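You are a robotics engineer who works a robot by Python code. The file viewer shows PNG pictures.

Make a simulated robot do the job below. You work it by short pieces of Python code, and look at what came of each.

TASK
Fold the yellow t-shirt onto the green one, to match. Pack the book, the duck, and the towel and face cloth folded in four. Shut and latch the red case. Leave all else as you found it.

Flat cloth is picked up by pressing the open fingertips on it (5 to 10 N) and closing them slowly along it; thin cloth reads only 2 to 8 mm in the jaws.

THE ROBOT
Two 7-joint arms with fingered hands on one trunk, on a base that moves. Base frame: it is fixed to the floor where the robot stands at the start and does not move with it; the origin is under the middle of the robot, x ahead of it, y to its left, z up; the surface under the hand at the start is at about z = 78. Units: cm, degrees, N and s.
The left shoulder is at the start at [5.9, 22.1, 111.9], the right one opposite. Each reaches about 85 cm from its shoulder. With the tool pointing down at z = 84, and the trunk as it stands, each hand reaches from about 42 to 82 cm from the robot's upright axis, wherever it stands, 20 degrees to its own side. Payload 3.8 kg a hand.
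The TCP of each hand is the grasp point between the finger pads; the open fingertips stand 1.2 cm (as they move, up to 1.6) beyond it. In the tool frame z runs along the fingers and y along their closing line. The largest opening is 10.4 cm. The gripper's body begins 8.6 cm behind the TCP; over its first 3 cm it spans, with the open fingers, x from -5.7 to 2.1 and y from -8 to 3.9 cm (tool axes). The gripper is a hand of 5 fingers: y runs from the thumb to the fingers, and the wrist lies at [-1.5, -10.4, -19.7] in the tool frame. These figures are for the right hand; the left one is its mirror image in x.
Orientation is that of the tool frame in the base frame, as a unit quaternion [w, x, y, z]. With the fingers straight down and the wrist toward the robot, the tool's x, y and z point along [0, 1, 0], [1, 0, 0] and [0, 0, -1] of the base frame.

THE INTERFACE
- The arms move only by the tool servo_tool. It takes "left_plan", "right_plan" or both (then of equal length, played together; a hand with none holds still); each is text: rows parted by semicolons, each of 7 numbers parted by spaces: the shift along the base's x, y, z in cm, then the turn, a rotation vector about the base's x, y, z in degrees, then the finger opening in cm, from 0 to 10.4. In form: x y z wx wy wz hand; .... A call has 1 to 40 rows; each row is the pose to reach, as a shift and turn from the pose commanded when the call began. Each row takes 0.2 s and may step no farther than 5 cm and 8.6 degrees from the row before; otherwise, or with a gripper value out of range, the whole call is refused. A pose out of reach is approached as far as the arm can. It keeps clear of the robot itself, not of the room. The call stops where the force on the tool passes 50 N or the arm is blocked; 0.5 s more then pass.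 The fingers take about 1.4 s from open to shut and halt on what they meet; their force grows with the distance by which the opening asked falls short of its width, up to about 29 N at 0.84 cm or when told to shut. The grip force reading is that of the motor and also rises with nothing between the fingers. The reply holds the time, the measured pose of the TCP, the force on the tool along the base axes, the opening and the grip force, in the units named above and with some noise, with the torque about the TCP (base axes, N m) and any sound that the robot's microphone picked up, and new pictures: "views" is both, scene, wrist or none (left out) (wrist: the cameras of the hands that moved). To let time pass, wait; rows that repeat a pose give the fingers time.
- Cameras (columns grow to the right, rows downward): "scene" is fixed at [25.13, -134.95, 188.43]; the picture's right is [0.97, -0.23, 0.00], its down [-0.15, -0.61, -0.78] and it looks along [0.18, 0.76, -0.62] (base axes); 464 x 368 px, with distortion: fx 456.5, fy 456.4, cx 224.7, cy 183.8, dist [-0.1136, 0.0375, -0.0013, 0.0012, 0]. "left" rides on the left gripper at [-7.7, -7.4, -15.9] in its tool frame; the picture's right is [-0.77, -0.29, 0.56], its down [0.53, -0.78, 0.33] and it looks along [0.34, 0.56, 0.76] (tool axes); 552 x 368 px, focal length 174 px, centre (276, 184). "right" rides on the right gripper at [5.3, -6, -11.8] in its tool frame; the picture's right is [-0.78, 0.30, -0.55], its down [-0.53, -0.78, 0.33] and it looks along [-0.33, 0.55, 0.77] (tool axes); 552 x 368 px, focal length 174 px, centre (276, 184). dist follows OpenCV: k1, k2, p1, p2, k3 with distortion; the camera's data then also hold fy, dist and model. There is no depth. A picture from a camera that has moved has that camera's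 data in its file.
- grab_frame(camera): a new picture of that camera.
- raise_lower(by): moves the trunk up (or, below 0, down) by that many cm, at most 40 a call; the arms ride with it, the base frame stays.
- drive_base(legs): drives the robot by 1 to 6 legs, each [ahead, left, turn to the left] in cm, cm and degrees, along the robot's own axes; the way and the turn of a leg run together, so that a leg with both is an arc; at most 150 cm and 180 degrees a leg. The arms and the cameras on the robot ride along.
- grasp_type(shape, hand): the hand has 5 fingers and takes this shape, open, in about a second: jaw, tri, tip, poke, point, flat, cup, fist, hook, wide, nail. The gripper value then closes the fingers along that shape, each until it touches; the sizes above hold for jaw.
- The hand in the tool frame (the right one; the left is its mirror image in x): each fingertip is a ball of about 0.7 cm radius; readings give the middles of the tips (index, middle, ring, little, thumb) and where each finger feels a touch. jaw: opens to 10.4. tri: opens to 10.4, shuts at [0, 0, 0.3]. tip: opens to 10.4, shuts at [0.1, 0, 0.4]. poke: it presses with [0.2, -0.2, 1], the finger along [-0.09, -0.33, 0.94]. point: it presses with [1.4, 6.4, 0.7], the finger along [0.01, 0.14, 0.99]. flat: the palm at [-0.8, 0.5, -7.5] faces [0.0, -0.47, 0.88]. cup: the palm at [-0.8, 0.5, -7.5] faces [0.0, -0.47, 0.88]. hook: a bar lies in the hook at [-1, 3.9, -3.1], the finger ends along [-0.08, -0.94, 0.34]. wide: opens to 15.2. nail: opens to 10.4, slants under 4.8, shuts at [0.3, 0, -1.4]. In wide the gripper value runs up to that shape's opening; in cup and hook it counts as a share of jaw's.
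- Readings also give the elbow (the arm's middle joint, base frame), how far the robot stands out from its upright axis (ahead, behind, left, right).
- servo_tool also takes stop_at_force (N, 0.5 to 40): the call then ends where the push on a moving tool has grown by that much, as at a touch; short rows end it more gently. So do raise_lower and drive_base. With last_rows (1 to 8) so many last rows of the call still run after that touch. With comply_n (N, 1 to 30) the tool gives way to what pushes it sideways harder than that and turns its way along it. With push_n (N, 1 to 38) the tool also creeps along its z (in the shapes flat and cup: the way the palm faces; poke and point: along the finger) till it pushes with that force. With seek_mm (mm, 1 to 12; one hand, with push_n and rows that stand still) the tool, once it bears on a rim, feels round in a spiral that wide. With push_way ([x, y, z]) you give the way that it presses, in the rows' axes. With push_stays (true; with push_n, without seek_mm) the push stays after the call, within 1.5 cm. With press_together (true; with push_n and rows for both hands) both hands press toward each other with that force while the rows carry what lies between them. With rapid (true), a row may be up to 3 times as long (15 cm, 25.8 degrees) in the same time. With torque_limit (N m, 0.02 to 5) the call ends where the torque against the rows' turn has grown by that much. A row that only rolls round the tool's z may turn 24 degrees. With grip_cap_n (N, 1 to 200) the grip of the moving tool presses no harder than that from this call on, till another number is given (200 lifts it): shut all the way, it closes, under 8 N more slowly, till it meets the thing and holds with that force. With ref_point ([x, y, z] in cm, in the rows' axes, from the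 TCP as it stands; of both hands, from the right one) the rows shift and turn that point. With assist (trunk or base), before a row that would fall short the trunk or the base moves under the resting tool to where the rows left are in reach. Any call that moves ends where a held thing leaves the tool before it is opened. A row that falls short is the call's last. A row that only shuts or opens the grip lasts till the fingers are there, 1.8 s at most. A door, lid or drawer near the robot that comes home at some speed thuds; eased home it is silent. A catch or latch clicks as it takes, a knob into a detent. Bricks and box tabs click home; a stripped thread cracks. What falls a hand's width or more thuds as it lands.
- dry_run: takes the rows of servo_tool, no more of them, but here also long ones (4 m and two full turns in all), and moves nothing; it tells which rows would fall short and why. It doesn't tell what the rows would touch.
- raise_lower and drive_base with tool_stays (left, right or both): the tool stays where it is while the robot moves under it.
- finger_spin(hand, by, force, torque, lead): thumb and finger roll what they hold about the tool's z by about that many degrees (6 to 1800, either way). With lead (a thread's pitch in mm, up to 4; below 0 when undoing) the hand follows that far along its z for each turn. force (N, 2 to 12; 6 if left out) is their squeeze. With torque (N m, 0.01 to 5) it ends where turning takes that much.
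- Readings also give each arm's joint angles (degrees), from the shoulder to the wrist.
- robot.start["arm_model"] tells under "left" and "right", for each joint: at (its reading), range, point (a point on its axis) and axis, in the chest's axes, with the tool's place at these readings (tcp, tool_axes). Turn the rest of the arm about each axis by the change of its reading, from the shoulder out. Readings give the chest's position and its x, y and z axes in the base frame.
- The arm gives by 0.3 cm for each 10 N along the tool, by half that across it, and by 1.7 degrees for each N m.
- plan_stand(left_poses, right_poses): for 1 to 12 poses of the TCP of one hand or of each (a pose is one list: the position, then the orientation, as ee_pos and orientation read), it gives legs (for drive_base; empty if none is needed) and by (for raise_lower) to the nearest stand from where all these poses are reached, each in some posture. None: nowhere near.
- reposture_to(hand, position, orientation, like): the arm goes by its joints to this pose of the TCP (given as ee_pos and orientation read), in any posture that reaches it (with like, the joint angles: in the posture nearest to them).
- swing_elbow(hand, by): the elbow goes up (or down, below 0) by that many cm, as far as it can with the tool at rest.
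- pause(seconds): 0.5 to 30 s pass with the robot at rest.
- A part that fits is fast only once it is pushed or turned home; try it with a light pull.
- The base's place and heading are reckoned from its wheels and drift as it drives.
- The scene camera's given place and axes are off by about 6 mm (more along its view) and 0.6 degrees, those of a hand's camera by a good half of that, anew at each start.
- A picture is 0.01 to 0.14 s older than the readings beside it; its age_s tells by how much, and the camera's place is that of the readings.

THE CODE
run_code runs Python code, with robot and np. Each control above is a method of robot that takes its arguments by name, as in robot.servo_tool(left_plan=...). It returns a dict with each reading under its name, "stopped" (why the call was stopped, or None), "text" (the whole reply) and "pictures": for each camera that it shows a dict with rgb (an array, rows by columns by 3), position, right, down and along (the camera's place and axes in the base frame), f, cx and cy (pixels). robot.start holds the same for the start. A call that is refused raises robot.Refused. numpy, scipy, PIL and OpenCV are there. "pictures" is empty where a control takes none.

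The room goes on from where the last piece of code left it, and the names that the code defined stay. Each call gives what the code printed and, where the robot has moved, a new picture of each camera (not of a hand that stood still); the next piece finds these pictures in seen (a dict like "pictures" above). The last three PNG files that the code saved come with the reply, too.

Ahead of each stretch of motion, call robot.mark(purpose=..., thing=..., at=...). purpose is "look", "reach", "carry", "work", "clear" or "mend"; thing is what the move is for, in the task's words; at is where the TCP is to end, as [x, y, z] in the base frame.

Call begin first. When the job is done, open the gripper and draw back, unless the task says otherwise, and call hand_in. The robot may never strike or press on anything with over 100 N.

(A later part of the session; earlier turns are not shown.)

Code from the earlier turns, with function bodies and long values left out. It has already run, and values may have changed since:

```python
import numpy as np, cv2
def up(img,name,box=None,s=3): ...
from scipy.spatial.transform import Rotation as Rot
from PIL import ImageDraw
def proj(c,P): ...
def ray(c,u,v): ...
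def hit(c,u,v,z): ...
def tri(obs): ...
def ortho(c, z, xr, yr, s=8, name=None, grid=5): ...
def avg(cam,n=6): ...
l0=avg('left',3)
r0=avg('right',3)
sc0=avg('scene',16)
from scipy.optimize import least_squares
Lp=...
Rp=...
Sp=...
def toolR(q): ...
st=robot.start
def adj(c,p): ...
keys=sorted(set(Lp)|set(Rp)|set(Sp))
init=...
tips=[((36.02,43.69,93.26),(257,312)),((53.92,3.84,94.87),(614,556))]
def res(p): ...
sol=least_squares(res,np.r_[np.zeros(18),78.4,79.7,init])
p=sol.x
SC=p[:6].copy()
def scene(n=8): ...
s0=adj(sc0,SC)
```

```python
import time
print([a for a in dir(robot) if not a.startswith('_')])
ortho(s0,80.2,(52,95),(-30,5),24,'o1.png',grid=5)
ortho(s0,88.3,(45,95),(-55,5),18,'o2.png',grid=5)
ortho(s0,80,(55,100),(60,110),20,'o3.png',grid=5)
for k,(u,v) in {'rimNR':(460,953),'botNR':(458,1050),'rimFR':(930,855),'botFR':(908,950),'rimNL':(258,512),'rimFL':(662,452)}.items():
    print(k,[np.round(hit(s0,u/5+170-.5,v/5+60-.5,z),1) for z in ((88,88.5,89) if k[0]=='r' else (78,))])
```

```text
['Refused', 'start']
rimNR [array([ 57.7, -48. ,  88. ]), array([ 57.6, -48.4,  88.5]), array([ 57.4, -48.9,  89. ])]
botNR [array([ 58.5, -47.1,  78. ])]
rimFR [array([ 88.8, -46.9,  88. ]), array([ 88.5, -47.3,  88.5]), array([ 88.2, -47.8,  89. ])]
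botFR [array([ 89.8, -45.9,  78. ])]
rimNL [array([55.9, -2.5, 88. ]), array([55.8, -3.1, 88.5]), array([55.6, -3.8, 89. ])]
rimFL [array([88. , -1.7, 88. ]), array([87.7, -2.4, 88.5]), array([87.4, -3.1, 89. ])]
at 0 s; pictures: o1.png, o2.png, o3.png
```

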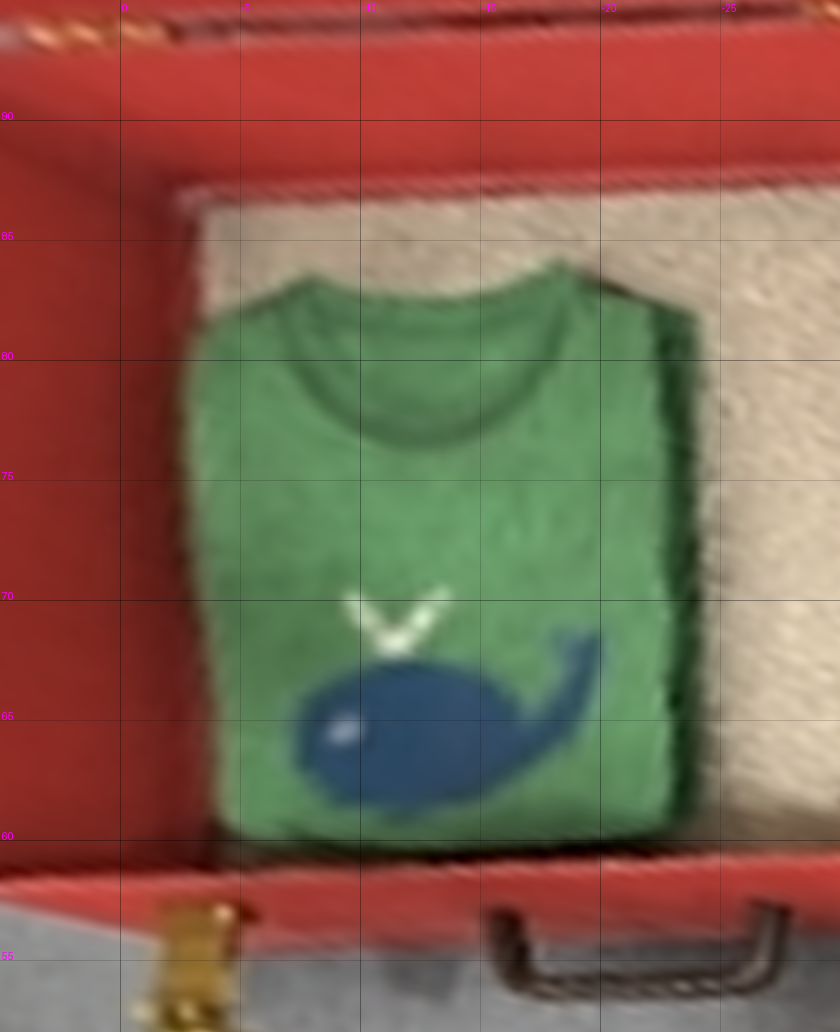

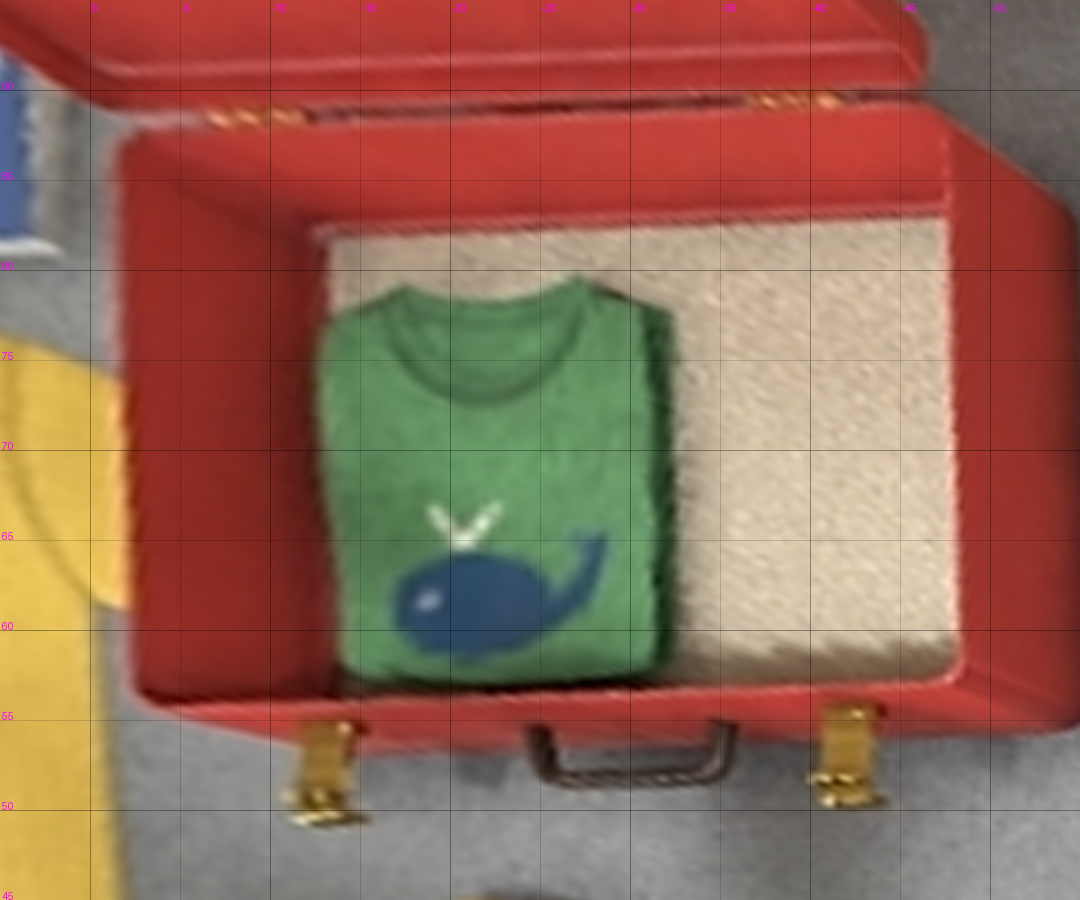

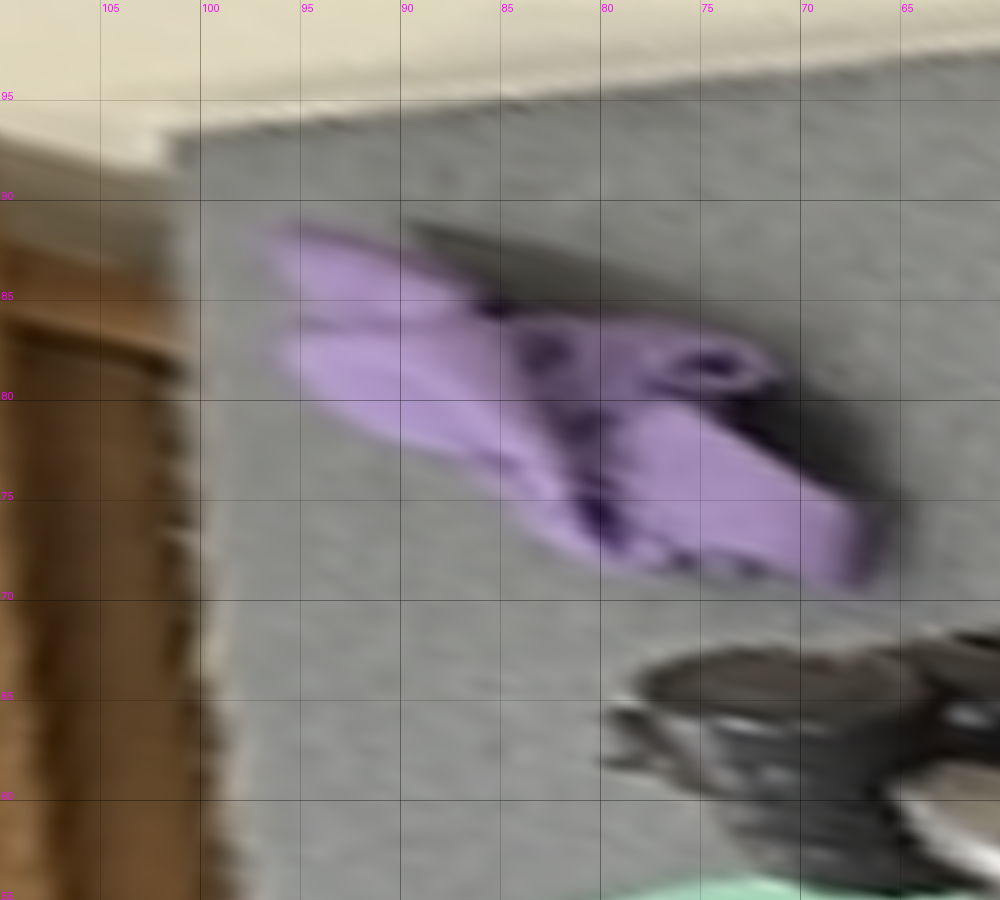

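```python
AM=robot.start['arm_model']
def rv(a,t):
    K=np.array([[0,-a[2],a[1]],[a[2],0,-a[0]],[-a[1],a[0],0]]);return np.eye(3)+np.sin(t)*K+(1-np.cos(t))*K@K
ARM={h:dict(at=np.array(m['at']),rg=np.array(m['range']),pt=np.array(m['point']),ax=np.array(m['axis'])/np.linalg.norm(m['axis'],axis=1)[:,None],tcp=np.array(m['tcp']),R=Rot.from_matrix(np.array(m['tool_axes']).T).as_matrix()) for h,m in AM.items()}
def fk(h,q):
    m=ARM[h];R=np.eye(3);t=np.zeros(3);P=[];A=[]
    for i in range(7):
        P.append(R@m['pt'][i]+t);A.append(R@m['ax'][i])
        Ri=rv(m['ax'][i],np.radians(q[i]-m['at'][i]));t=t+R@(m['pt'][i]-Ri@m['pt'][i]);R=R@Ri
    return R@m['tcp']+t,R@m['R'],np.array(P),np.array(A)
def chest_of(r): return np.array(r['chest position']),np.array(r['chest axes']).T
CH0=chest_of(st)
def Rz(d): return Rot.from_euler('z',d,degrees=True).as_matrix()
def Rv(v): return Rot.from_rotvec(np.radians(v)).as_matrix()
def chest_at(x,y,hd,dz=0): return Rz(hd)@(CH0[0]+[0,0,dz])+[x,y,0],Rz(hd)@CH0[1]
def ik(h,pos,R,ch,q0,it=80,pull=True):
    m=ARM[h];p=ch[1].T@(np.array(pos,float)-ch[0]);Rt=ch[1].T@R;q=np.array(q0,float);lo,hi=m['rg'].T;mid=(lo+hi)/2;hw=(hi-lo)/2
    for k in range(it):
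        x,Rr,P,A=fk(h,q);e=np.r_[p-x,20*Rot.from_matrix(Rt@Rr.T).as_rotvec()]
        J=np.vstack([np.cross(A,x-P).T,20*A.T]);Ji=J.T@np.linalg.inv(J@J.T+.5*np.eye(6))
        dq=Ji@e
        if pull and k<it-12: dq+=(np.eye(7)-np.linalg.pinv(J)@J)@(-.25*((q-mid)/hw)**5)
        dq*=min(1,.3/np.abs(dq).max());q=np.clip(q+np.degrees(dq),lo+1,hi-1)
    x,Rr,P,A=fk(h,q);e=np.r_[p-x,20*Rot.from_matrix(Rt@Rr.T).as_rotvec()]
    return q,float(np.linalg.norm(e)),float(np.minimum(q-lo,hi-q).min()),(ch[1]@P.T).T+ch[0]
DOWN=np.array([[0,1,0],[1,0,0],[0,0,-1.]]).T
def ori(yaw=0,pitch=0,roll=0):
    # pitch>0: wrist sinks toward the thumb side (fingers point toward tool +y); roll about tool y
    return Rz(yaw)@Rv([0,-pitch,0])@Rv([roll,0,0])@DOWN
def quat(R):
    x,y,z,w=Rot.from_matrix(R).as_quat();return [float(w),float(x),float(y),float(z)]
for h in ARM:
    x,R,P,A=fk(h,st[h+'_joint angles']);print(h,CH0[1]@x+CH0[0],np.round(CH0[1]@R,2).tolist(),np.round((CH0[1]@P.T).T+CH0[0],1).tolist())
QL=[4,45,37,124,56,-96,2]
for s in ([4,45,-37,124,-56,-96,-2],[4,45,-37,124,-56,96,-2],[4,45,37,124,56,-96,2],[4,45,-37,124,56,-96,2]):
    x,R,P,A=fk('right',s);print(s,np.round(CH0[1]@x+CH0[0],1),np.round(CH0[1]@R,2).tolist())
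```

```text
left [41.86513809 43.62118932 93.46049106] [[0.0, 1.0, -0.01], [1.0, -0.0, 0.0], [0.0, -0.01, -1.0]] [[5.9, 15.2, 111.9], [5.9, 22.1, 111.9], [5.3, 28.3, 105.7], [6.2, 43.9, 92.3], [15.2, 45.9, 98.2], [31.6, 45.1, 113.3], [34.8, 45.1, 108.8]]
right [59.77948576  3.83508902 95.0816028 ] [[-0.0, 1.0, -0.0], [1.0, 0.0, -0.01], [-0.01, -0.0, -1.0]] [[5.9, -15.2, 111.9], [5.9, -22.1, 111.9], [14.3, -24.1, 110.3], [34.6, -26.0, 107.4], [41.2, -17.6, 109.3], [49.4, 2.4, 114.9], [52.7, 2.4, 110.5]]
[4, 45, -37, 124, -56, -96, -2] [ 40.9 -36.6  83.8] [[-0.09, 0.99, 0.09], [0.0, 0.1, -1.0], [-1.0, -0.09, -0.01]]
[4, 45, -37, 124, -56, 96, -2] [13.  -2.2 86.7] [[-0.05, -0.95, -0.3], [0.06, -0.3, 0.95], [-1.0, 0.03, 0.07]]
[4, 45, 37, 124, 56, -96, 2] [ 41.9 -43.5  93.6] [[-0.01, 1.0, -0.01], [1.0, 0.01, -0.0], [-0.0, -0.01, -1.0]]
[4, 45, -37, 124, 56, -96, 2] [ 16.5 -15.4  68. ] [[-0.64, 0.27, -0.72], [0.63, 0.72, -0.3], [0.43, -0.64, -0.63]]
at 0 s; pictures: none, as the robot has not moved
```

```python
SEEDS=[[4,45,37,124,56,-96,2],[40,45,0,90,40,-80,0],[60,60,-30,80,0,-80,0],[40,80,0,90,0,-60,-60],[30,30,30,90,80,-80,60]]
def best(h,pos,R,ch,seeds=SEEDS[:3]):
    b=None
    for s in seeds:
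        q,e,mg,P=ik(h,pos,R,ch,s,45)
        sc=mg if e<.3 else -e
        if b is None or sc>b[0]: b=(sc,q,P)
    return b
t=time.time()
for yaw in (0,-90,90):
    print('left yaw',yaw)
    for x in (85,80,70,55,42,35):
        print(x,[int(best('left',[x,y,79.3],ori(yaw),chest_at(0,0,0))[0]) for y in (40,25,10,0,-10,-20)])
print(time.time()-t)
```

```text
left yaw 0
85 [-10, -7, -8, -10, -13, -19]
80 [-5, -2, -3, -5, -9, -20]
70 [49, 48, 36, 23, -1, -17]
55 [45, 35, 32, 28, 24, 6]
42 [20, 8, 11, 16, 14, 11]
35 [9, -4, 0, 11, 14, 8]
left yaw -90
85 [-20, -17, -17, -18, -20, -24]
80 [-17, -13, -13, -13, -14, -20]
70 [-7, -5, -4, -5, -8, -12]
55 [21, 32, 38, 41, 28, 7]
42 [36, 37, 32, 36, 41, 25]
35 [34, 22, 17, 21, 31, 28]
left yaw 90
85 [-14, -13, -16, -20, -19, -36]
80 [-10, -9, -11, -16, -25, -34]
70 [-1, -2, -4, -11, -15, -31]
55 [12, 5, -1, -3, -21, -27]
42 [10, 2, -4, -9, -13, -18]
35 [9, 3, -3, -9, -15, -20]
3.255326509475708
at 0 s; pictures: none, as the robot has not moved
```

```python
up(sc0['rgb'],'a.png',(0,110,200,368),5)
def hity(c,u,v,y):
    d=ray(c,u,v);p=np.array(c['position']);return p+d*(y-p[1])/d[1]
for n,(u,v) in {'front low':(385,828),'back mid':(50,738),'front mid':(360,700),'back low':(108,868),'plate front':(262,612),'plate back':(90,612),'top front far':(350,565),'cross':(240,775),'topcross':(180,637)}.items():
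    print(n,[np.round(hity(s0,u/3,v/3,y),1) for y in (-16,-12,0,12)])
U=np.array([np.cos(np.radians(5.67)),np.sin(np.radians(5.67)),0]);V=np.array([-U[1],U[0],0]);Z=np.array([0,0,1.])
C0=np.array([83.85,34.1,78.1])
def sh(a,l,z=0): return C0+a*U+l*V+z*Z
for roll in (0,20,30):
    Ls=[list(sh(-6,-10,1.2))+quat(ori(-90+5.7,0,0)@np.eye(3))]
    RL=Rot.from_rotvec(-V*np.radians(roll)).as_matrix()@ori(-84.3)
    RR=ori(95.7)
    pts=[(-10,1.2),(-10,42),(14,21),(-6,2)]
    r=robot.plan_stand(left_poses=[[float(a) for a in sh(-6,l,z)]+quat(RL) for l,z in pts],right_poses=[[float(a) for a in sh(-45,l,z)]+quat(RR) for l,z in pts])
    print(roll,np.round(RL[:,2],2),r['text'])
```

```text
front low [array([ 15.9, -16. ,  49.3]), array([ 15.5, -12. ,  44.6]), array([14.6,  0. , 30.6]), array([13.7, 12. , 16.6])]
back mid [array([-19.7, -16. ,  74.1]), array([-21.2, -12. ,  70.3]), array([-25.7,   0. ,  58.8]), array([-30.2,  12. ,  47.3])]
front mid [array([ 16. , -16. ,  72.8]), array([ 15.7, -12. ,  68.9]), array([14.7,  0. , 57.3]), array([13.8, 12. , 45.6])]
back low [array([-19.3, -16. ,  50.1]), array([-20.8, -12. ,  45.5]), array([-25.2,   0. ,  31.6]), array([-29.7,  12. ,  17.7])]
plate front [array([  7.4, -16. ,  88.4]), array([  6.8, -12. ,  85. ]), array([ 5.,  0., 75.]), array([ 3.2, 12. , 64.9])]
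plate back [array([-10.5, -16. ,  91.8]), array([-11.7, -12. ,  88.5]), array([-15.3,   0. ,  78.8]), array([-18.9,  12. ,  69.1])]
top front far [array([ 17.8, -16. ,  93.2]), array([ 17.5, -12. ,  90. ]), array([16.7,  0. , 80.5]), array([16. , 12. , 70.9])]
cross [array([  0. , -16. ,  63.3]), array([ -0.8, -12. ,  59.1]), array([-3.4,  0. , 46.5]), array([-5.9, 12. , 33.9])]
topcross [array([ -2. , -16. ,  86.5]), array([ -2.9, -12. ,  83.1]), array([-5.7,  0. , 72.8]), array([-8.4, 12. , 62.6])]
0 [ 0.  0. -1.] legs: None
by: None
20 [ 0.34  0.03 -0.94] legs: [[7.5, 30.0, 0.0], [0.0, 0.0, -30.0]]
by: 0.0
30 [ 0.5   0.05 -0.87] legs: [[15.0, 15.0, 0.0]]
by: 0.0
at 0 s; pictures: scene, a.png
```

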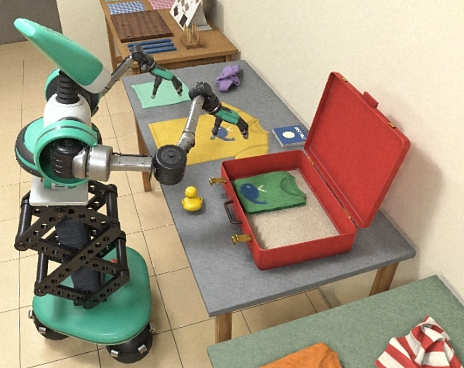

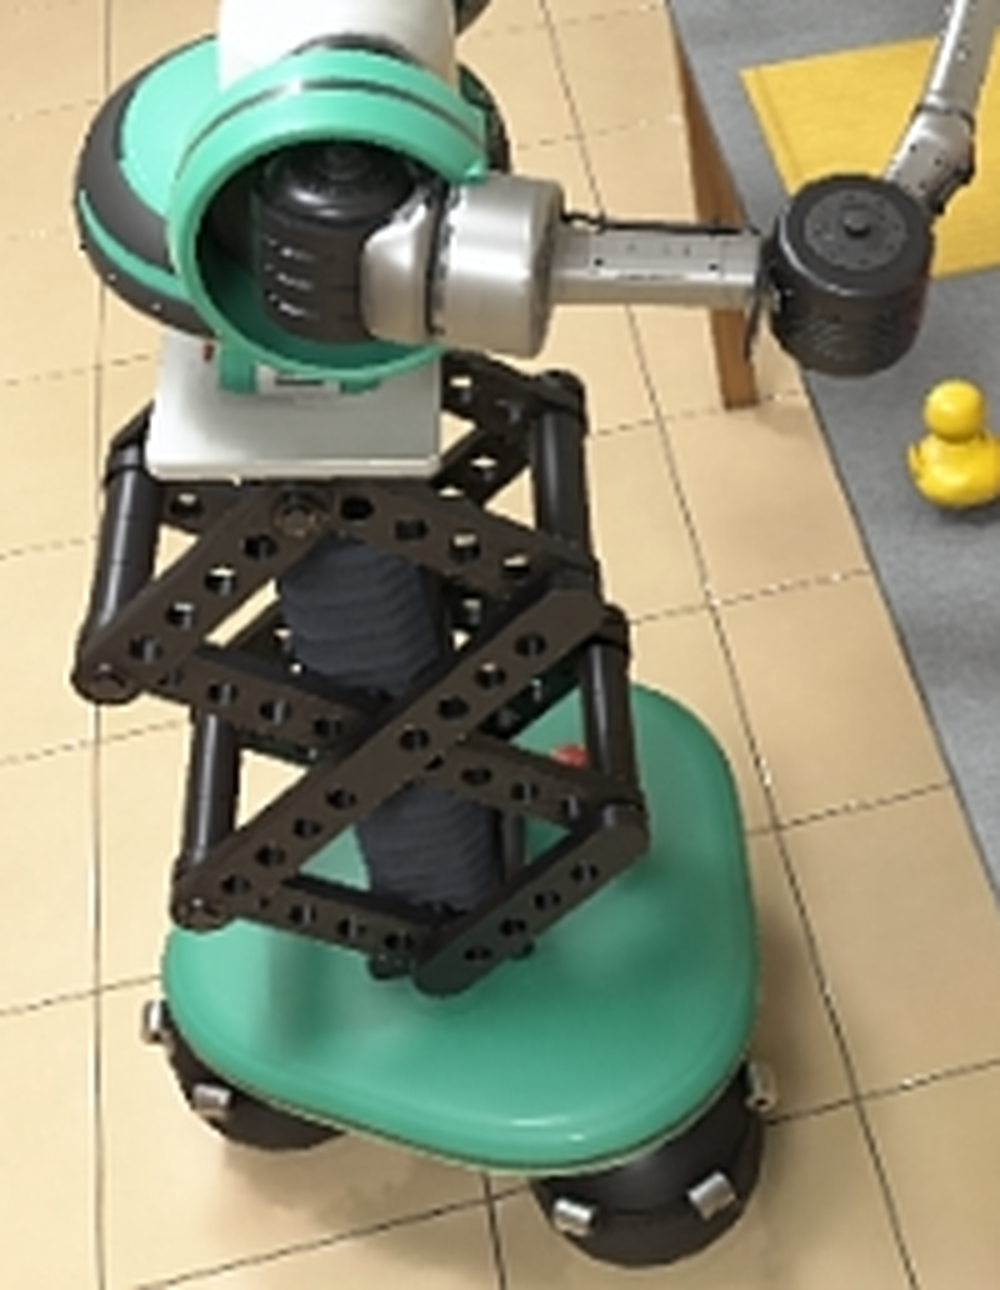

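```python
E0=np.array([33.0,0,0])   # a point of the table's front edge
def clear(x,y,hd,fr=19.5):
    cs=[np.array([x,y,0])+Rz(hd)@np.array([fr,s*17,0]) for s in(1,-1)]
    return min((E0-c)@U for c in cs)
def Rax(ax,d): return Rot.from_rotvec(np.array(ax,float)*np.radians(d)).as_matrix()
def chain(h,poses,ch,seeds=SEEDS[:3]):
    b=best(h,poses[0][0],poses[0][1],ch,seeds);q=b[1];ms=[b[0]];qs=[q]
    for P,R in poses[1:]:
        q,e,mg,PP=ik(h,P,R,ch,q,35);ms.append(mg if e<.3 else -e);qs.append(q)
    return np.array(ms),np.array(qs)
pts=[(-10,1.2),(-10,20),(-10,42),(14,22),(-6,2)]
out=[]
for hd in (5.7,-10,-20):
  for y in (15,22,30,38):
    x=0
    while clear(x+.5,y,hd)>2.5:x+=.5
    ch=chest_at(x,y,hd)
    for roll in (15,25,35):
        RL=Rax(-V,roll)@ori(-84.3)
        mL,_=chain('left',[(sh(-6.5,l,z),RL) for l,z in pts],ch)
        print(hd,x,y,'roll',roll,np.round(mL))
    RR=ori(95.7)
    mR,_=chain('right',[(sh(-44.5,l,z),RR) for l,z in pts],ch);print('    right',np.round(mR))
```

```text
5.7 9.0 15 roll 15 [12. 25. -5.  9. 22.]
5.7 9.0 15 roll 25 [32. 36. -2. 33. 39.]
5.7 9.0 15 roll 35 [39. 42. 30. 42. 45.]
    right [17. 13. 26. 19. 20.]
5.7 8.5 22 roll 15 [-2. -0. -6. 27. -1.]
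5.7 8.5 22 roll 25 [ 22.  27.  -3. -86. -92.]
5.7 8.5 22 roll 35 [30. 34. 18. 47. 37.]
    right [12.  7. 23. 32. 14.]
5.7 7.5 30 roll 15 [-5. -3. -8. 32. -4.]
5.7 7.5 30 roll 25 [-2.  4. -6. 41. 10.]
5.7 7.5 30 roll 35 [ 13.  20.  -3. -90. -89.]
    right [11.  6. 17. 24. 11.]
5.7 7.0 38 roll 15 [-12. -11. -13.  28.  -8.]
5.7 7.0 38 roll 25 [-10. -11. -11.  39.  -5.]
5.7 7.0 38 roll 35 [-6. -9. -8. 47. -3.]
    right [14.  9. 11. 14. 11.]
-10 5.5 15 roll 15 [  40.   35.   -2. -103. -100.]
-10 5.5 15 roll 25 [53. 43. 27. 33. 59.]
-10 5.5 15 roll 35 [59. 52. 34. 44. 65.]
    right [37. 33. 26.  1. 40.]
-10 4.5 22 roll 15 [  25.   37.   -4. -106. -103.]
-10 4.5 22 roll 25 [43. 45. -1. 36. 51.]
-10 4.5 22 roll 35 [49. 53. 37. 47. 56.]
    right [33. 29. 23. 14. 35.]
-10 4.0 30 roll 15 [-2. -0. -6. 30.  9.]
-10 4.0 30 roll 25 [  30.   35.   -3. -107. -110.]
-10 4.0 30 roll 35 [37. 41. 22. 50. 45.]
    right [31. 27. 18. 29. 31.]
-10 3.0 38 roll 15 [  -6.   -4.   -9. -103. -102.]
-10 3.0 38 roll 25 [-4. -1. -6. 45. -1.]
-10 3.0 38 roll 35 [   9. -104.  -81.  -93. -102.]
    right [34. 29. 13. 35. 32.]
-20 3.5 15 roll 15 [49. 34. -1. 22. 51.]
-20 3.5 15 roll 25 [59. 42. 25. 35. 63.]
-20 3.5 15 roll 35 [70. 52. 32. 49. 68.]
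    right [ 30.  30.  21. -12.  26.]
-20 3.0 22 roll 15 [  43.   36.   -2. -116. -118.]
-20 3.0 22 roll 25 [58. 44. 28. 38. 63.]
-20 3.0 22 roll 35 [64. 52. 34. 52. 70.]
    right [40. 36. 22.  2. 37.]
-20 2.0 30 roll 15 [21. 34. -4. 30. 36.]
-20 2.0 30 roll 25 [45. 46. -1. 39. 54.]
-20 2.0 30 roll 35 [51. 54. 38. 52. 59.]
    right [39. 32. 17. 16. 45.]
-20 1.5 38 roll 15 [-3. -2. -7. 33. -1.]
-20 1.5 38 roll 25 [16. 35. -3. 43. 39.]
-20 1.5 38 roll 35 [37. 42. -1. 52. 47.]
    right [36. 28. 12. 29. 44.]
at 0 s; pictures: none, as the robot has not moved
```

```python
LAST=dict(robot.start)
def keep(r,show=True,keys=None):
    global LAST
    LAST={**LAST,**{k:v for k,v in r.items() if k!='pictures'}}
    if show:
        print('t',r.get('time_s'),'stopped:',r.get('stopped'),'base',LAST['robot x, y, heading'],'chest',LAST['chest position'])
        for h in('left','right'):
            print(' ',h,LAST[h+'_ee_pos'],'F',LAST[h+'_force'],'w',LAST[h+'_width'],'g',LAST[h+'_grasp_force'],'q',LAST[h+'_joint angles'])
        for l in r['text'].split('\n'):
            k=l.split(':')[0]
            if k not in robot.start and l.strip(): print('  >',l)
    return r
def leg_to(x,y,hd):
    x0,y0,h0=LAST['robot x, y, heading'];th=hd-h0
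    d=Rz(-h0-th/2)@np.array([x-x0,y-y0,0]);k=1 if abs(th)<1e-3 else np.radians(th/2)/np.sin(np.radians(th/2))
    return [round(float(d[0]*k),2),round(float(d[1]*k),2),round(float(th),2)]
def pose(h): return np.array(LAST[h+'_ee_pos'],float),toolR(LAST[h+'_orientation'])
def fl(a): return [round(float(x),3) for x in a]
robot.mark(purpose='reach',thing='yellow t-shirt',at=fl(sh(-44.5,-10,8)))
r=keep(robot.drive_base(legs=[leg_to(4.5,21,-10)]))
l1=avg('left',3);r1=avg('right',3);s1=scene()
ortho(l1,78.1,(25,105),(0,105),10,'o1.png');ortho(r1,78.1,(25,105),(-50,50),10,'o2.png')
ch=chest_of(LAST)
for z in (8,1.2):
    print(best('right',sh(-44.5,-10,z),ori(95.7),ch,SEEDS)[:2])
    print(best('left',sh(-6.5,-10,z),Rax(-V,25)@ori(-84.3),ch,SEEDS)[:2])
```

```text
t 2.2 stopped: None base [4.23, 21.51, -9.2] chest [6.23, 21.19, 112.61]
  left [52.61, 57.79, 93.38] F [0.0, 0.3, 0.0] w 10.35 g 0.1 q [3.9, 44.6, 37.1, 124.0, 55.6, -96.0, 2.0]
  right [63.85, 15.64, 94.99] F [0.0, 0.1, 0.0] w 10.35 g 0.1 q [89.0, 13.2, -71.7, 84.2, -136.2, 88.9, -116.6]
(29.438184211504492, array([ 64.4992122 ,  31.49821428, -64.01855304, 114.56181579,
        84.06169559, -74.83429921, -32.34699859]))
(44.229260764626076, array([ 72.83014297,  21.22926076, -44.95716986,  54.0858041 ,
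        69.93733973, -60.89455582, -68.30344841]))
(33.36471604357439, array([ 54.63104922,  30.37697116, -63.82824571, 110.63528396,
        76.5535189 , -72.33880148, -38.91116543]))
(41.684631923606496, array([ 68.98230935,  18.68463192, -45.91503377,  47.33616331,
        71.54170729, -54.15103567, -74.89208998]))
at 2 s; pictures: scene, right, left, o1.png, o2.png
```

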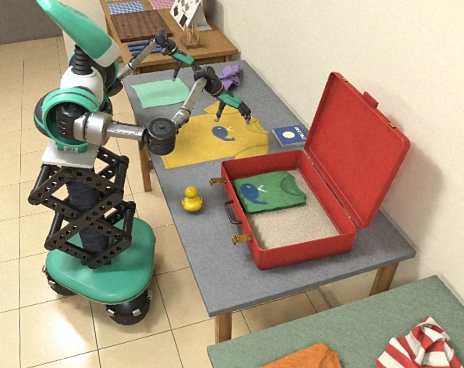

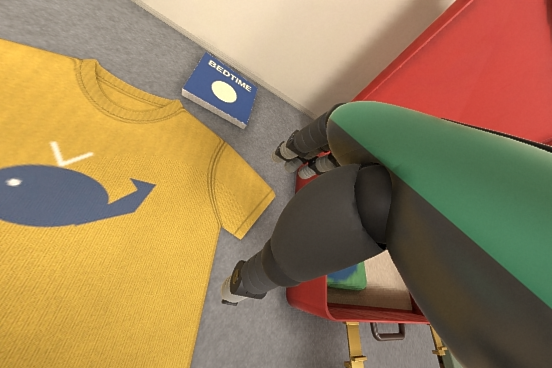

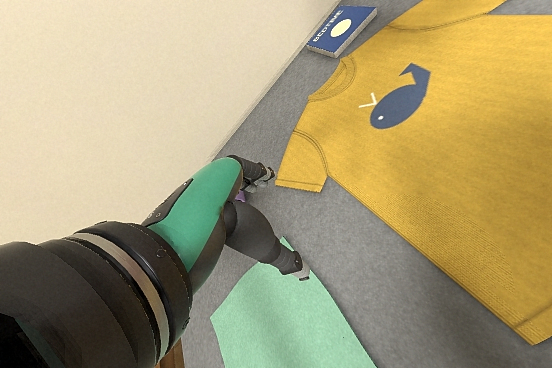

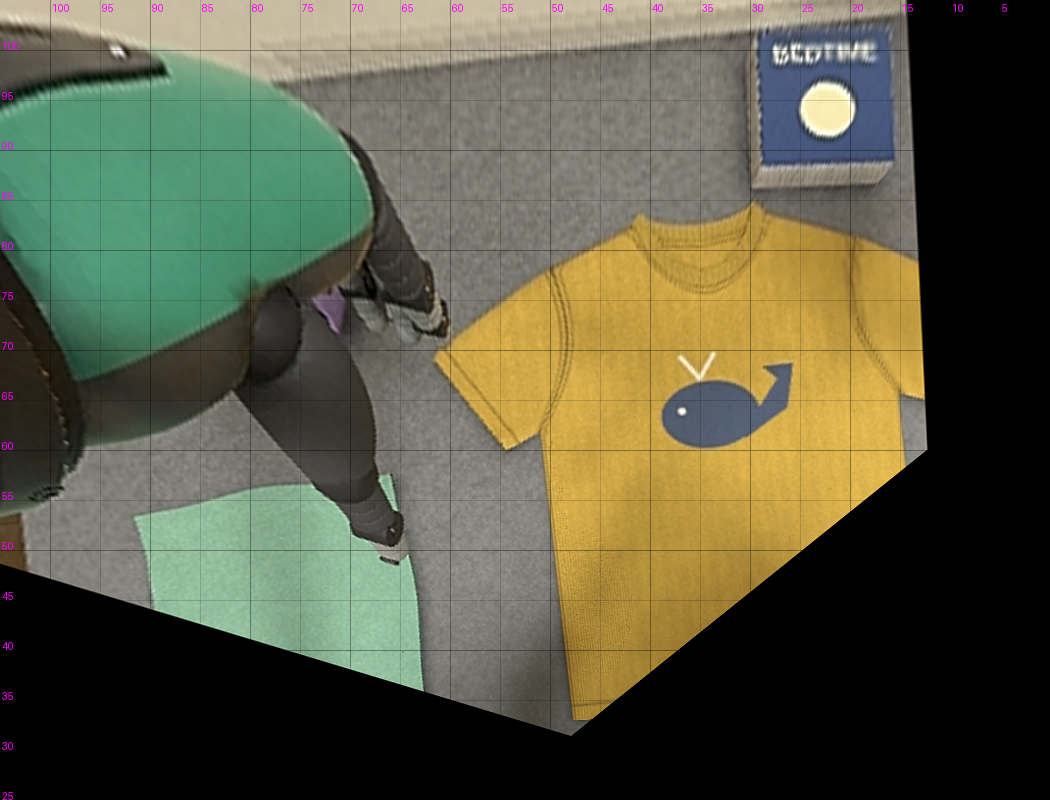

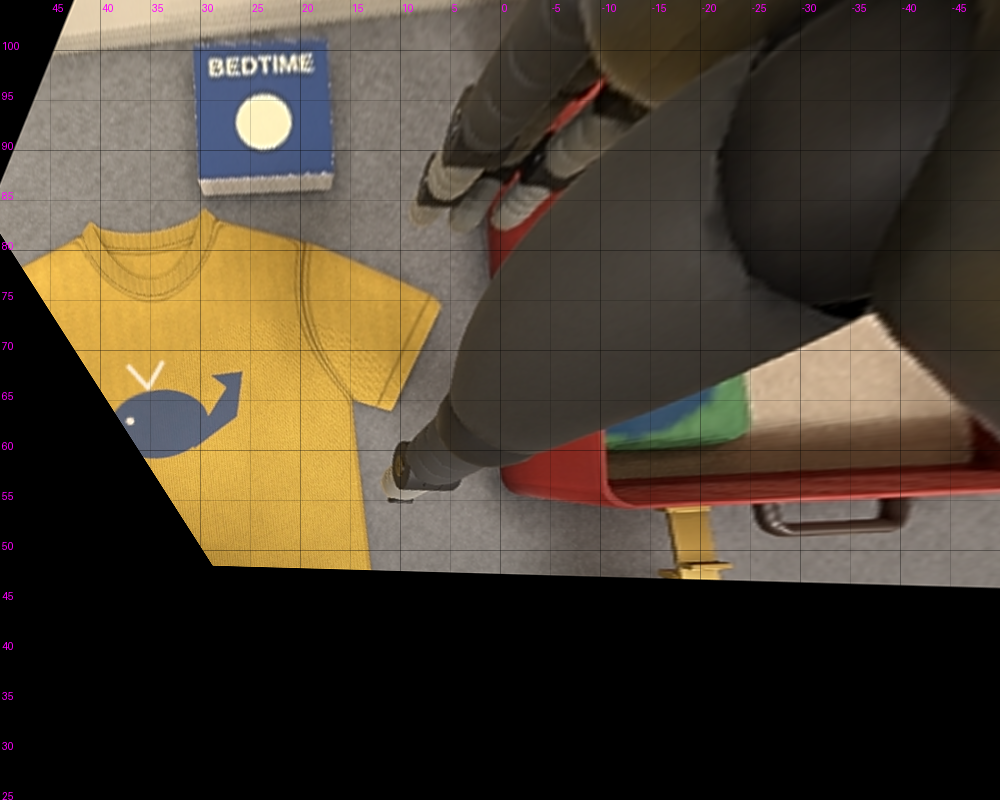

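```python
ang=6.1;U=np.array([np.cos(np.radians(ang)),np.sin(np.radians(ang)),0]);V=np.array([-U[1],U[0],0]);C0=np.array([83.8,35.05,78.1])
from scipy.spatial.transform import Slerp
from scipy.interpolate import PchipInterpolator
def build(paths,v=4.0,w=7.5,ease=True,dwell=0):
    # paths: {hand:[(pos,R,opening),...]} with equal numbers of waypoints; smooth rows through them
    hs=list(paths);n=len(paths[hs[0]]);W={}
    for h in hs:
        p,R=pose(h);wp=[(p,R,CMDW[h])]
        for a in paths[h]:
            wp.append((np.array(a[0],float) if a[0] is not None else wp[-1][0],a[1] if a[1] is not None else wp[-1][1],a[2] if len(a)>2 and a[2] is not None else wp[-1][2]))
        W[h]=wp
    vs=v if np.ndim(v) else [v]*n
    T=[0]
    for i in range(n):
        d=max(max(np.linalg.norm(W[h][i+1][0]-W[h][i][0])/vs[i],np.degrees(Rot.from_matrix(W[h][i+1][1]@W[h][i][1].T).magnitude())/w,abs(W[h][i+1][2]-W[h][i][2])/1.5) for h in hs)
        T.append(T[-1]+max(d,.3))
    T=np.array(T);N=int(np.ceil(T[-1]))+(1 if ease else 0)
    while True:
        s=np.arange(1,N+1)/N
        if ease:
            vel=np.minimum(1,np.minimum(np.arange(N)+1,N-np.arange(N))/2.0);s=np.cumsum(vel)/vel.sum()
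        ts=np.clip(s*T[-1],0,T[-1]);rows={};ok=True
        for h in hs:
            P=PchipInterpolator(T,np.array([a[0] for a in W[h]]))(ts);Rs=Slerp(T,Rot.from_matrix([a[1] for a in W[h]]))(ts);ws=np.interp(ts,T,[a[2] for a in W[h]])
            rel=Rs*Rot.from_matrix(W[h][0][1]).inv()
            dp=np.linalg.norm(np.diff(np.vstack([W[h][0][0],P]),axis=0),axis=1).max()
            al=Rot.concatenate([Rot.identity(),rel]);da=np.degrees((al[1:]*al[:-1].inv()).magnitude()).max()
            if dp>4.9 or da>8.4: ok=False
            rr=np.c_[P-W[h][0][0],np.degrees(rel.as_rotvec()),ws]
            rows[h]=np.vstack([rr]+[rr[-1:]]*dwell)
        if ok:return rows
        N+=1
def txt(rows): return '; '.join(' '.join('%.2f'%x for x in r) for r in rows)
CMDW={'left':10.35,'right':10.35}
def run(rows,show=True,**kw):
    r=robot.servo_tool(**{h+'_plan':txt(a) for h,a in rows.items()},**kw)
    for h,a in rows.items(): CMDW[h]=float(a[-1][6])
    return keep(r,show)
def dry(rows):
    r=robot.dry_run(**{h+'_plan':txt(a) for h,a in rows.items()});print('dry',len(list(rows.values())[0]),'rows:',r['text']);return r
def go(paths,v=4.0,w=7.5,dwell=0,show=True,ease=True,**kw): return run(build(paths,v,w,ease,dwell),show,**kw)
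RR1=ori(90+ang);RL1=Rax(-V,25)@ori(-90+ang)
b=best('right',sh(-46,-10.2,9),RR1,ch,SEEDS);print(b[:2]);qa=np.array(LAST['right_joint angles']);qb=b[1]
for t in np.linspace(0,1,9):
    x,R,P,A=fk('right',qa+(qb-qa)*t);print(np.round(ch[1]@x+ch[0],1),np.round(ch[1]@P[3]+ch[0],1))
ms,qs=chain('right',[(sh(-46,l,z),RR1) for l,z in [(-10,9),(-10,1),(-10,20),(-10,42),(14,22),(-6,2)]],ch);print(np.round(ms),np.round(qs))
```

```text
(26.329597011350145, array([ 65.73205469,  32.37142278, -64.67227231, 117.67040299,
        84.69295686, -74.65014646, -29.80158634]))
[63.9 15.6 95.1] [ 34.2  -9.8 107.4]
[57.2 27.8 95.8] [ 33.6 -10.9 106. ]
[ 51.6  35.1 104.1] [ 32.8 -12.  104.7]
[ 51.7  35.6 114.3] [ 32.  -13.1 103.4]
[ 57.3  31.3 118.9] [ 31.  -14.2 102.3]
[ 63.3  26.2 114.2] [ 30.  -15.2 101.1]
[ 63.2  23.3 102.8] [ 28.9 -16.2 100.1]
[54.2 22.1 91.7] [ 27.6 -17.2  99.2]
[39.1 20.  87.1] [ 26.4 -18.1  98.4]
[26. 31. 27. 24. 14. 32.] [[ 66.  32. -65. 118.  84. -75. -30.]
 [ 60.  33. -71. 113.  79. -67. -36.]
 [ 85.  32. -65. 117. 100. -77. -23.]
 [112.  22. -56.  95. 122. -91. -18.]
 [103.  -9. -79.  89.  97. -64.  -8.]
 [ 74.  29. -85. 112.  83. -57. -28.]]
at 2 s; pictures: none, as the robot has not moved
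```

```python
robot.mark(purpose='reach',thing='yellow t-shirt',at=fl(sh(-46,-10.2,9)))
r=keep(robot.reposture_to(hand='right',position=fl(sh(-46,-10.2,9)),orientation=quat(RR1),like=fl(qb)))
rows=build({'left':[(sh(-12,6,13),Rax(-V,15)@ori(-55),7),(sh(-6,-10.2,4.5),RL1,5.5)],'right':[(sh(-46,-10.2,7),RR1,7),(sh(-46,-10.2,4.5),RR1,5.5)]})
dry(rows)
```

```text
t 7.7 stopped: None base [4.22, 21.47, -9.2] chest [6.17, 21.06, 112.64]
  left [52.59, 57.7, 93.41] F [0.1, 0.0, 0.0] w 10.35 g 0.1 q [3.9, 44.6, 37.1, 123.9, 55.6, -95.9, 2.0]
  right [39.18, 19.98, 87.15] F [-0.2, 0.5, 0.0] w 10.37 g 0.1 q [65.6, 32.1, -64.5, 117.5, 84.6, -74.9, -29.9]
dry 13 rows: every row is in reach
left fingertips at the last pose, as now bent (base frame): [[79.1, 18.5, 82.1], [80.7, 18.6, 82.8], [82.0, 18.6, 83.8], [82.6, 19.0, 86.2], [78.3, 30.2, 82.5]]
right fingertips at the last pose, as now bent (base frame): [[37.9, 25.8, 82.2], [39.6, 26.0, 82.1], [41.3, 26.2, 82.5], [42.8, 26.2, 84.4], [39.7, 14.2, 82.4]]
at 8 s; pictures: scene, right
```

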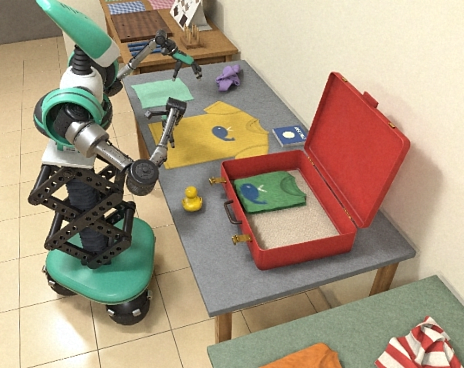

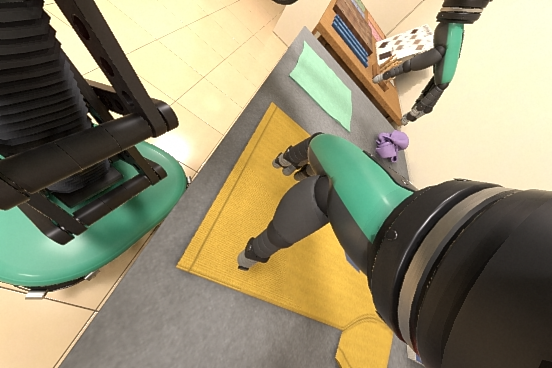

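```python
robot.mark(purpose='reach',thing='yellow t-shirt',at=fl(sh(-6,-10.2,4.5)))
r=run(rows)
print(LAST['left_fingertips'],LAST['right_fingertips'])
def tipsW(h):
    p,R=pose(h);return p+np.array(LAST[h+'_fingertips'])@R.T
print(np.round(tipsW('left'),2),np.round(tipsW('right'),2))
l1=avg('left',3);r1=avg('right',3)
def mark_pts(I,pts,xr,yr,s,col=(255,0,0)):
    D=ImageDraw.Draw(I)
    for P in pts:
        u,v=(yr[1]-P[1])*s,(xr[1]-P[0])*s;D.ellipse([u-3,v-3,u+3,v+3],outline=col)
    return I
def omap(c,z,xr,yr,s,name,pts=()):
    I=ortho(c,z,xr,yr,s);mark_pts(I,pts,xr,yr,s).save(name)
omap(l1,78.1,(55,105),(0,60),16,'o1.png',tipsW('left'));omap(r1,78.1,(25,70),(0,60),16,'o2.png',tipsW('right'))
```

```text
t 10.9 stopped: None base [4.22, 21.47, -9.2] chest [6.2, 21.05, 112.59]
  left [78.9, 24.28, 82.63] F [0.3, 1.7, -0.2] w 5.45 g 0.0 q [67.2, 15.1, -30.7, 49.3, 59.3, -62.8, -75.5]
  right [39.11, 20.04, 82.64] F [-0.7, 0.6, 0.0] w 5.29 g 0.0 q [61.5, 32.7, -67.3, 115.7, 80.7, -71.1, -33.4]
  > left joints allow a turn about the tool's z of: [20.0, -160.0]
  > right joints allow a turn about the tool's z of: [110.0, -160.0]
[[-0.66, 3.38, 0.36], [1.07, 3.56, 0.34], [2.68, 3.61, 0.02], [4.23, 3.6, -1.18], [0.05, -3.47, 0.21]] [[0.68, 3.3, 0.44], [-1.17, 3.41, 0.45], [-2.69, 3.58, -0.05], [-4.28, 3.84, -1.21], [-0.07, -3.43, 0.32]]
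[[78.82 20.87 82.03]
 [80.39 20.86 82.78]
 [81.72 20.96 83.74]
 [82.61 21.07 85.48]
 [78.66 27.74 82.46]] [[38.08 23.25 82.2 ]
 [39.91 23.56 82.2 ]
 [41.4  23.89 82.7 ]
 [42.95 24.32 83.87]
 [39.55 16.64 82.31]]
at 11 s; pictures: scene, right, left, o1.png, o2.png
```

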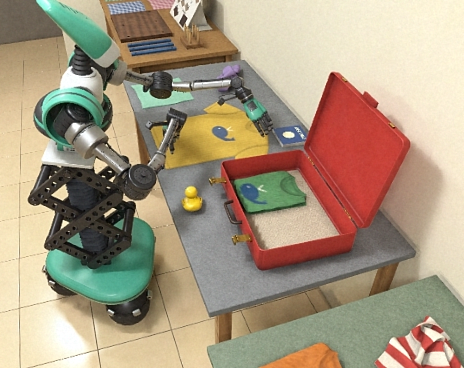

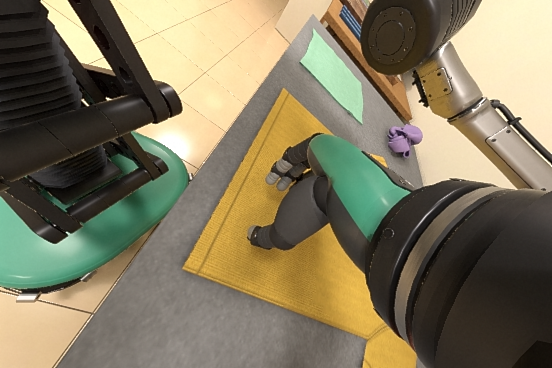

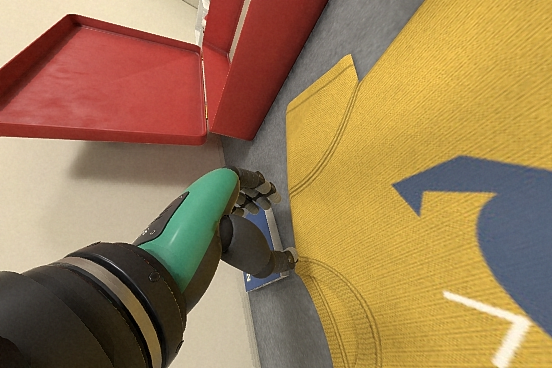

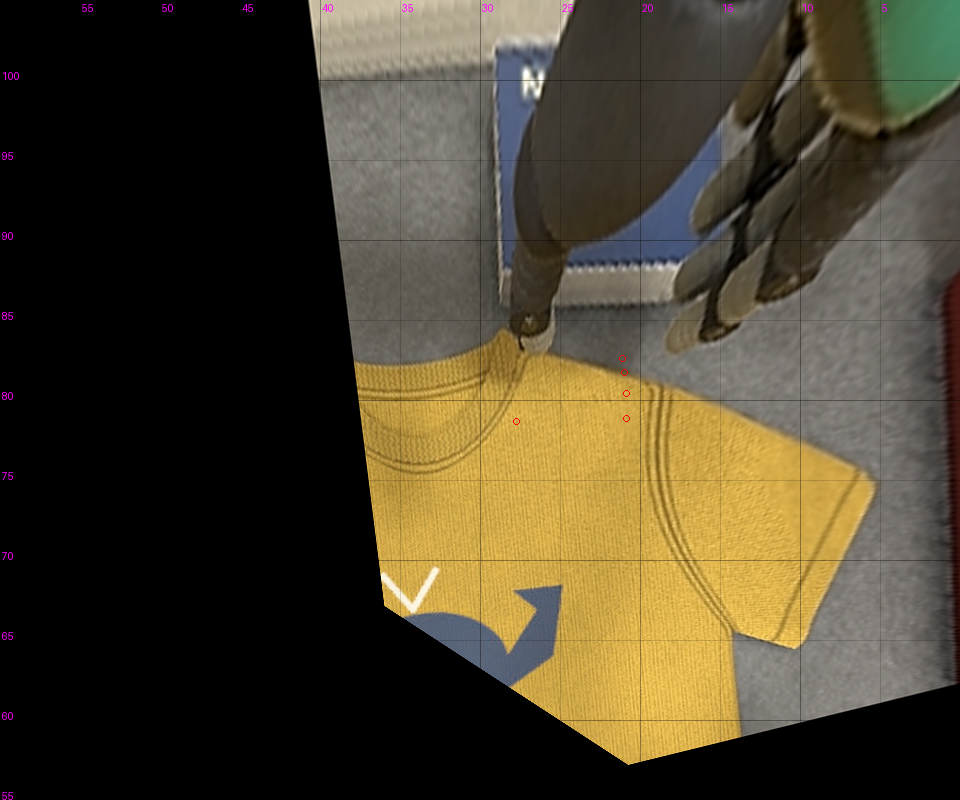

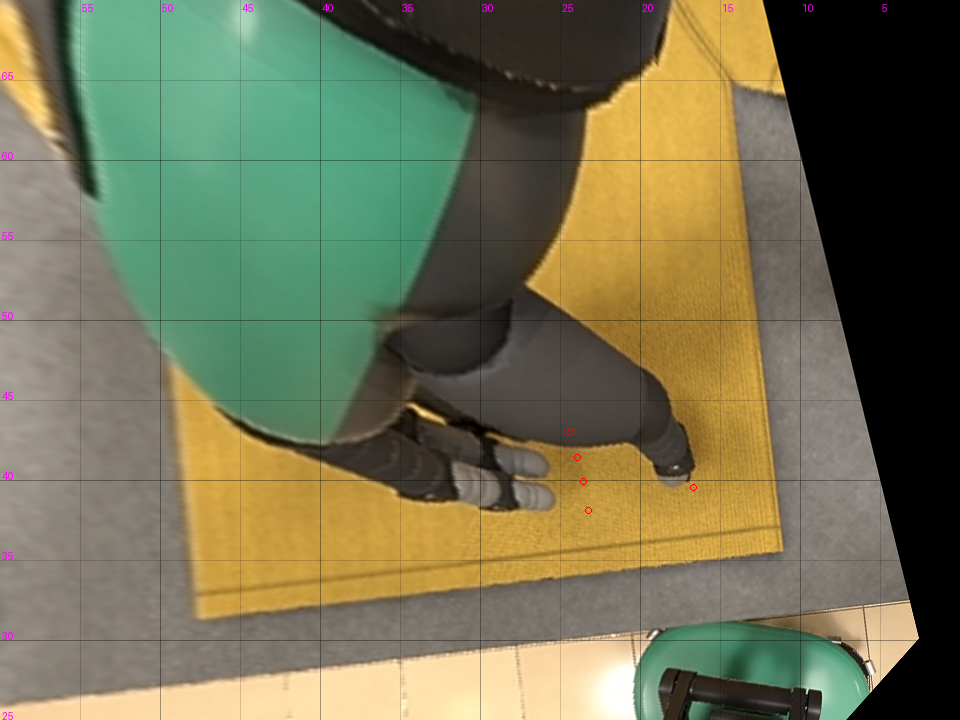

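```python
RL1=Rax(-V,25)@ori(-90+ang,3.5)
pl=pose('left')[0]+[-.2,-.7,0];pl[2]=80.0;pr=pose('right')[0]+[0,-.2,0];pr[2]=80.0
robot.mark(purpose='reach',thing='yellow t-shirt',at=fl(pl-[0,0,.7]))
go({'left':[(pl,RL1,5.5)],'right':[(pr,RR1,5.5)]},v=2,show=False)
def pinch(hands,n=7,pre=5,step=.6,way=[0,0,-1],post=1,end=0,**kw):
    w0=max(CMDW[h] for h in hands);k=int(np.ceil((w0-end)/step));rows={}
    for h in hands:
        ws=[CMDW[h]]*pre+list(np.linspace(CMDW[h],end,k+1)[1:])+[end]*post
        rows[h]=np.c_[np.zeros((len(ws),6)),ws]
    return run(rows,push_n=n,push_way=way,**kw)
r=pinch(['left','right'])
print(r['text'])
```

```text
t 18.5 stopped: None base [4.22, 21.47, -9.2] chest [6.07, 21.03, 112.57]
  left [78.78, 23.4, 79.13] F [3.4, 0.9, 9.6] w 0.48 g 29.1 q [64.9, 13.1, -28.5, 44.2, 63.0, -58.2, -83.6]
  right [39.09, 19.95, 79.04] F [-1.1, 1.0, 8.8] w 1.13 g 29.1 q [58.1, 32.9, -69.3, 113.2, 78.0, -67.9, -36.8]
  > left_mean force: [0.1, 0.81, 5.95]
  > left_touch: [[-1.31, 0.88, 1.18], -, -, -, -]
  > right_mean force: [-0.45, 0.94, 5.84]
  > left joints allow a turn about the tool's z of: [10.0, -150.0]
  > right joints allow a turn about the tool's z of: [130.0, -160.0]
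time_s: 18.5
left_ee_pos: [78.78, 23.4, 79.13]
left_orientation: [0.02, 0.974, 0.045, 0.222]
left_force: [3.4, 0.9, 9.6]
left_mean force: [0.1, 0.81, 5.95]
left_torque: [-0.37, 0.03, -0.09]
left_width: 0.48
left_grasp_force: 29.1
left_shape: jaw
left_fingertips: [[-0.88, 0.88, 0.41], [1.2, 0.93, 0.35], [2.67, 0.48, -0.04], [4.27, 0.65, -1.15], [-0.3, -0.51, 0.11]]
left_touch: [[-1.31, 0.88, 1.18], -, -, -, -]
left_joint angles: [64.9, 13.1, -28.5, 44.2, 63.0, -58.2, -83.6]
left_elbow: [39.19, 43.4, 97.52]
right_ee_pos: [39.09, 19.95, 79.04]
right_orientation: [0.002, -0.052, 0.999, 0.003]
right_force: [-1.1, 1.0, 8.8]
right_mean force: [-0.45, 0.94, 5.84]
right_torque: [0.05, -0.1, -0.02]
right_width: 1.13
right_grasp_force: 29.1
right_shape: jaw
right_fingertips: [[0.73, 1.32, 0.31], [-1.03, 1.44, 0.34], [-2.79, 0.98, 0.01], [-4.22, 1.11, -1.19], [0.15, -0.29, -0.01]]
right_joint angles: [58.1, 32.9, -69.3, 113.2, 78.0, -67.9, -36.8]
right_elbow: [24.09, -18.0, 95.3]
left joints allow a turn about the tool's z of: [10.0, -150.0]
right joints allow a turn about the tool's z of: [130.0, -160.0]
trunk travel left (down, up): [-20.0, 25.6]
robot x, y, heading: [4.22, 21.47, -9.2]
stands out: [78.0, 34.0, 34.0, 42.0]
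chest position: [6.07, 21.03, 112.57]
chest axes: [[0.9723, -0.1586, -0.1714], [0.161, 0.9869, 0.0003], [0.1692, -0.0279, 0.9852]]
at 18 s; pictures: scene, right, left
```

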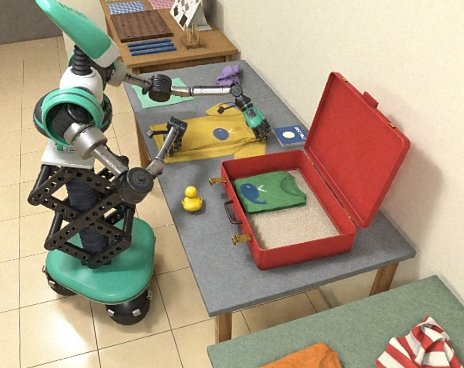

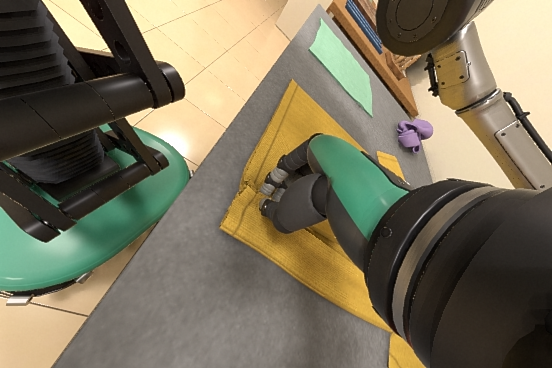

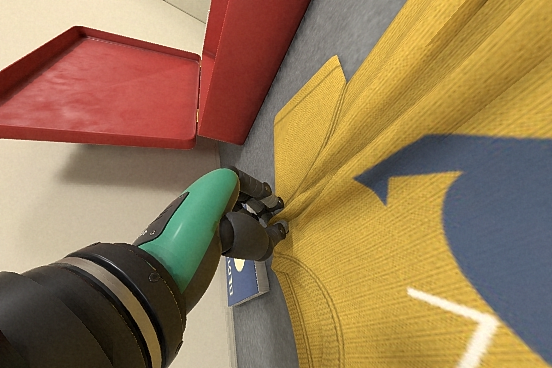

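```python
l1=avg('left',3);r1=avg('right',3);s1=scene()
up(l1['rgb'],'a.png',(200,100,440,300),5);up(r1['rgb'],'b.png',(190,100,430,330),5);up(s1['rgb'],'c.png',(120,60,320,190),6)
```

```text
at 19 s; pictures: a.png, b.png, c.png
```

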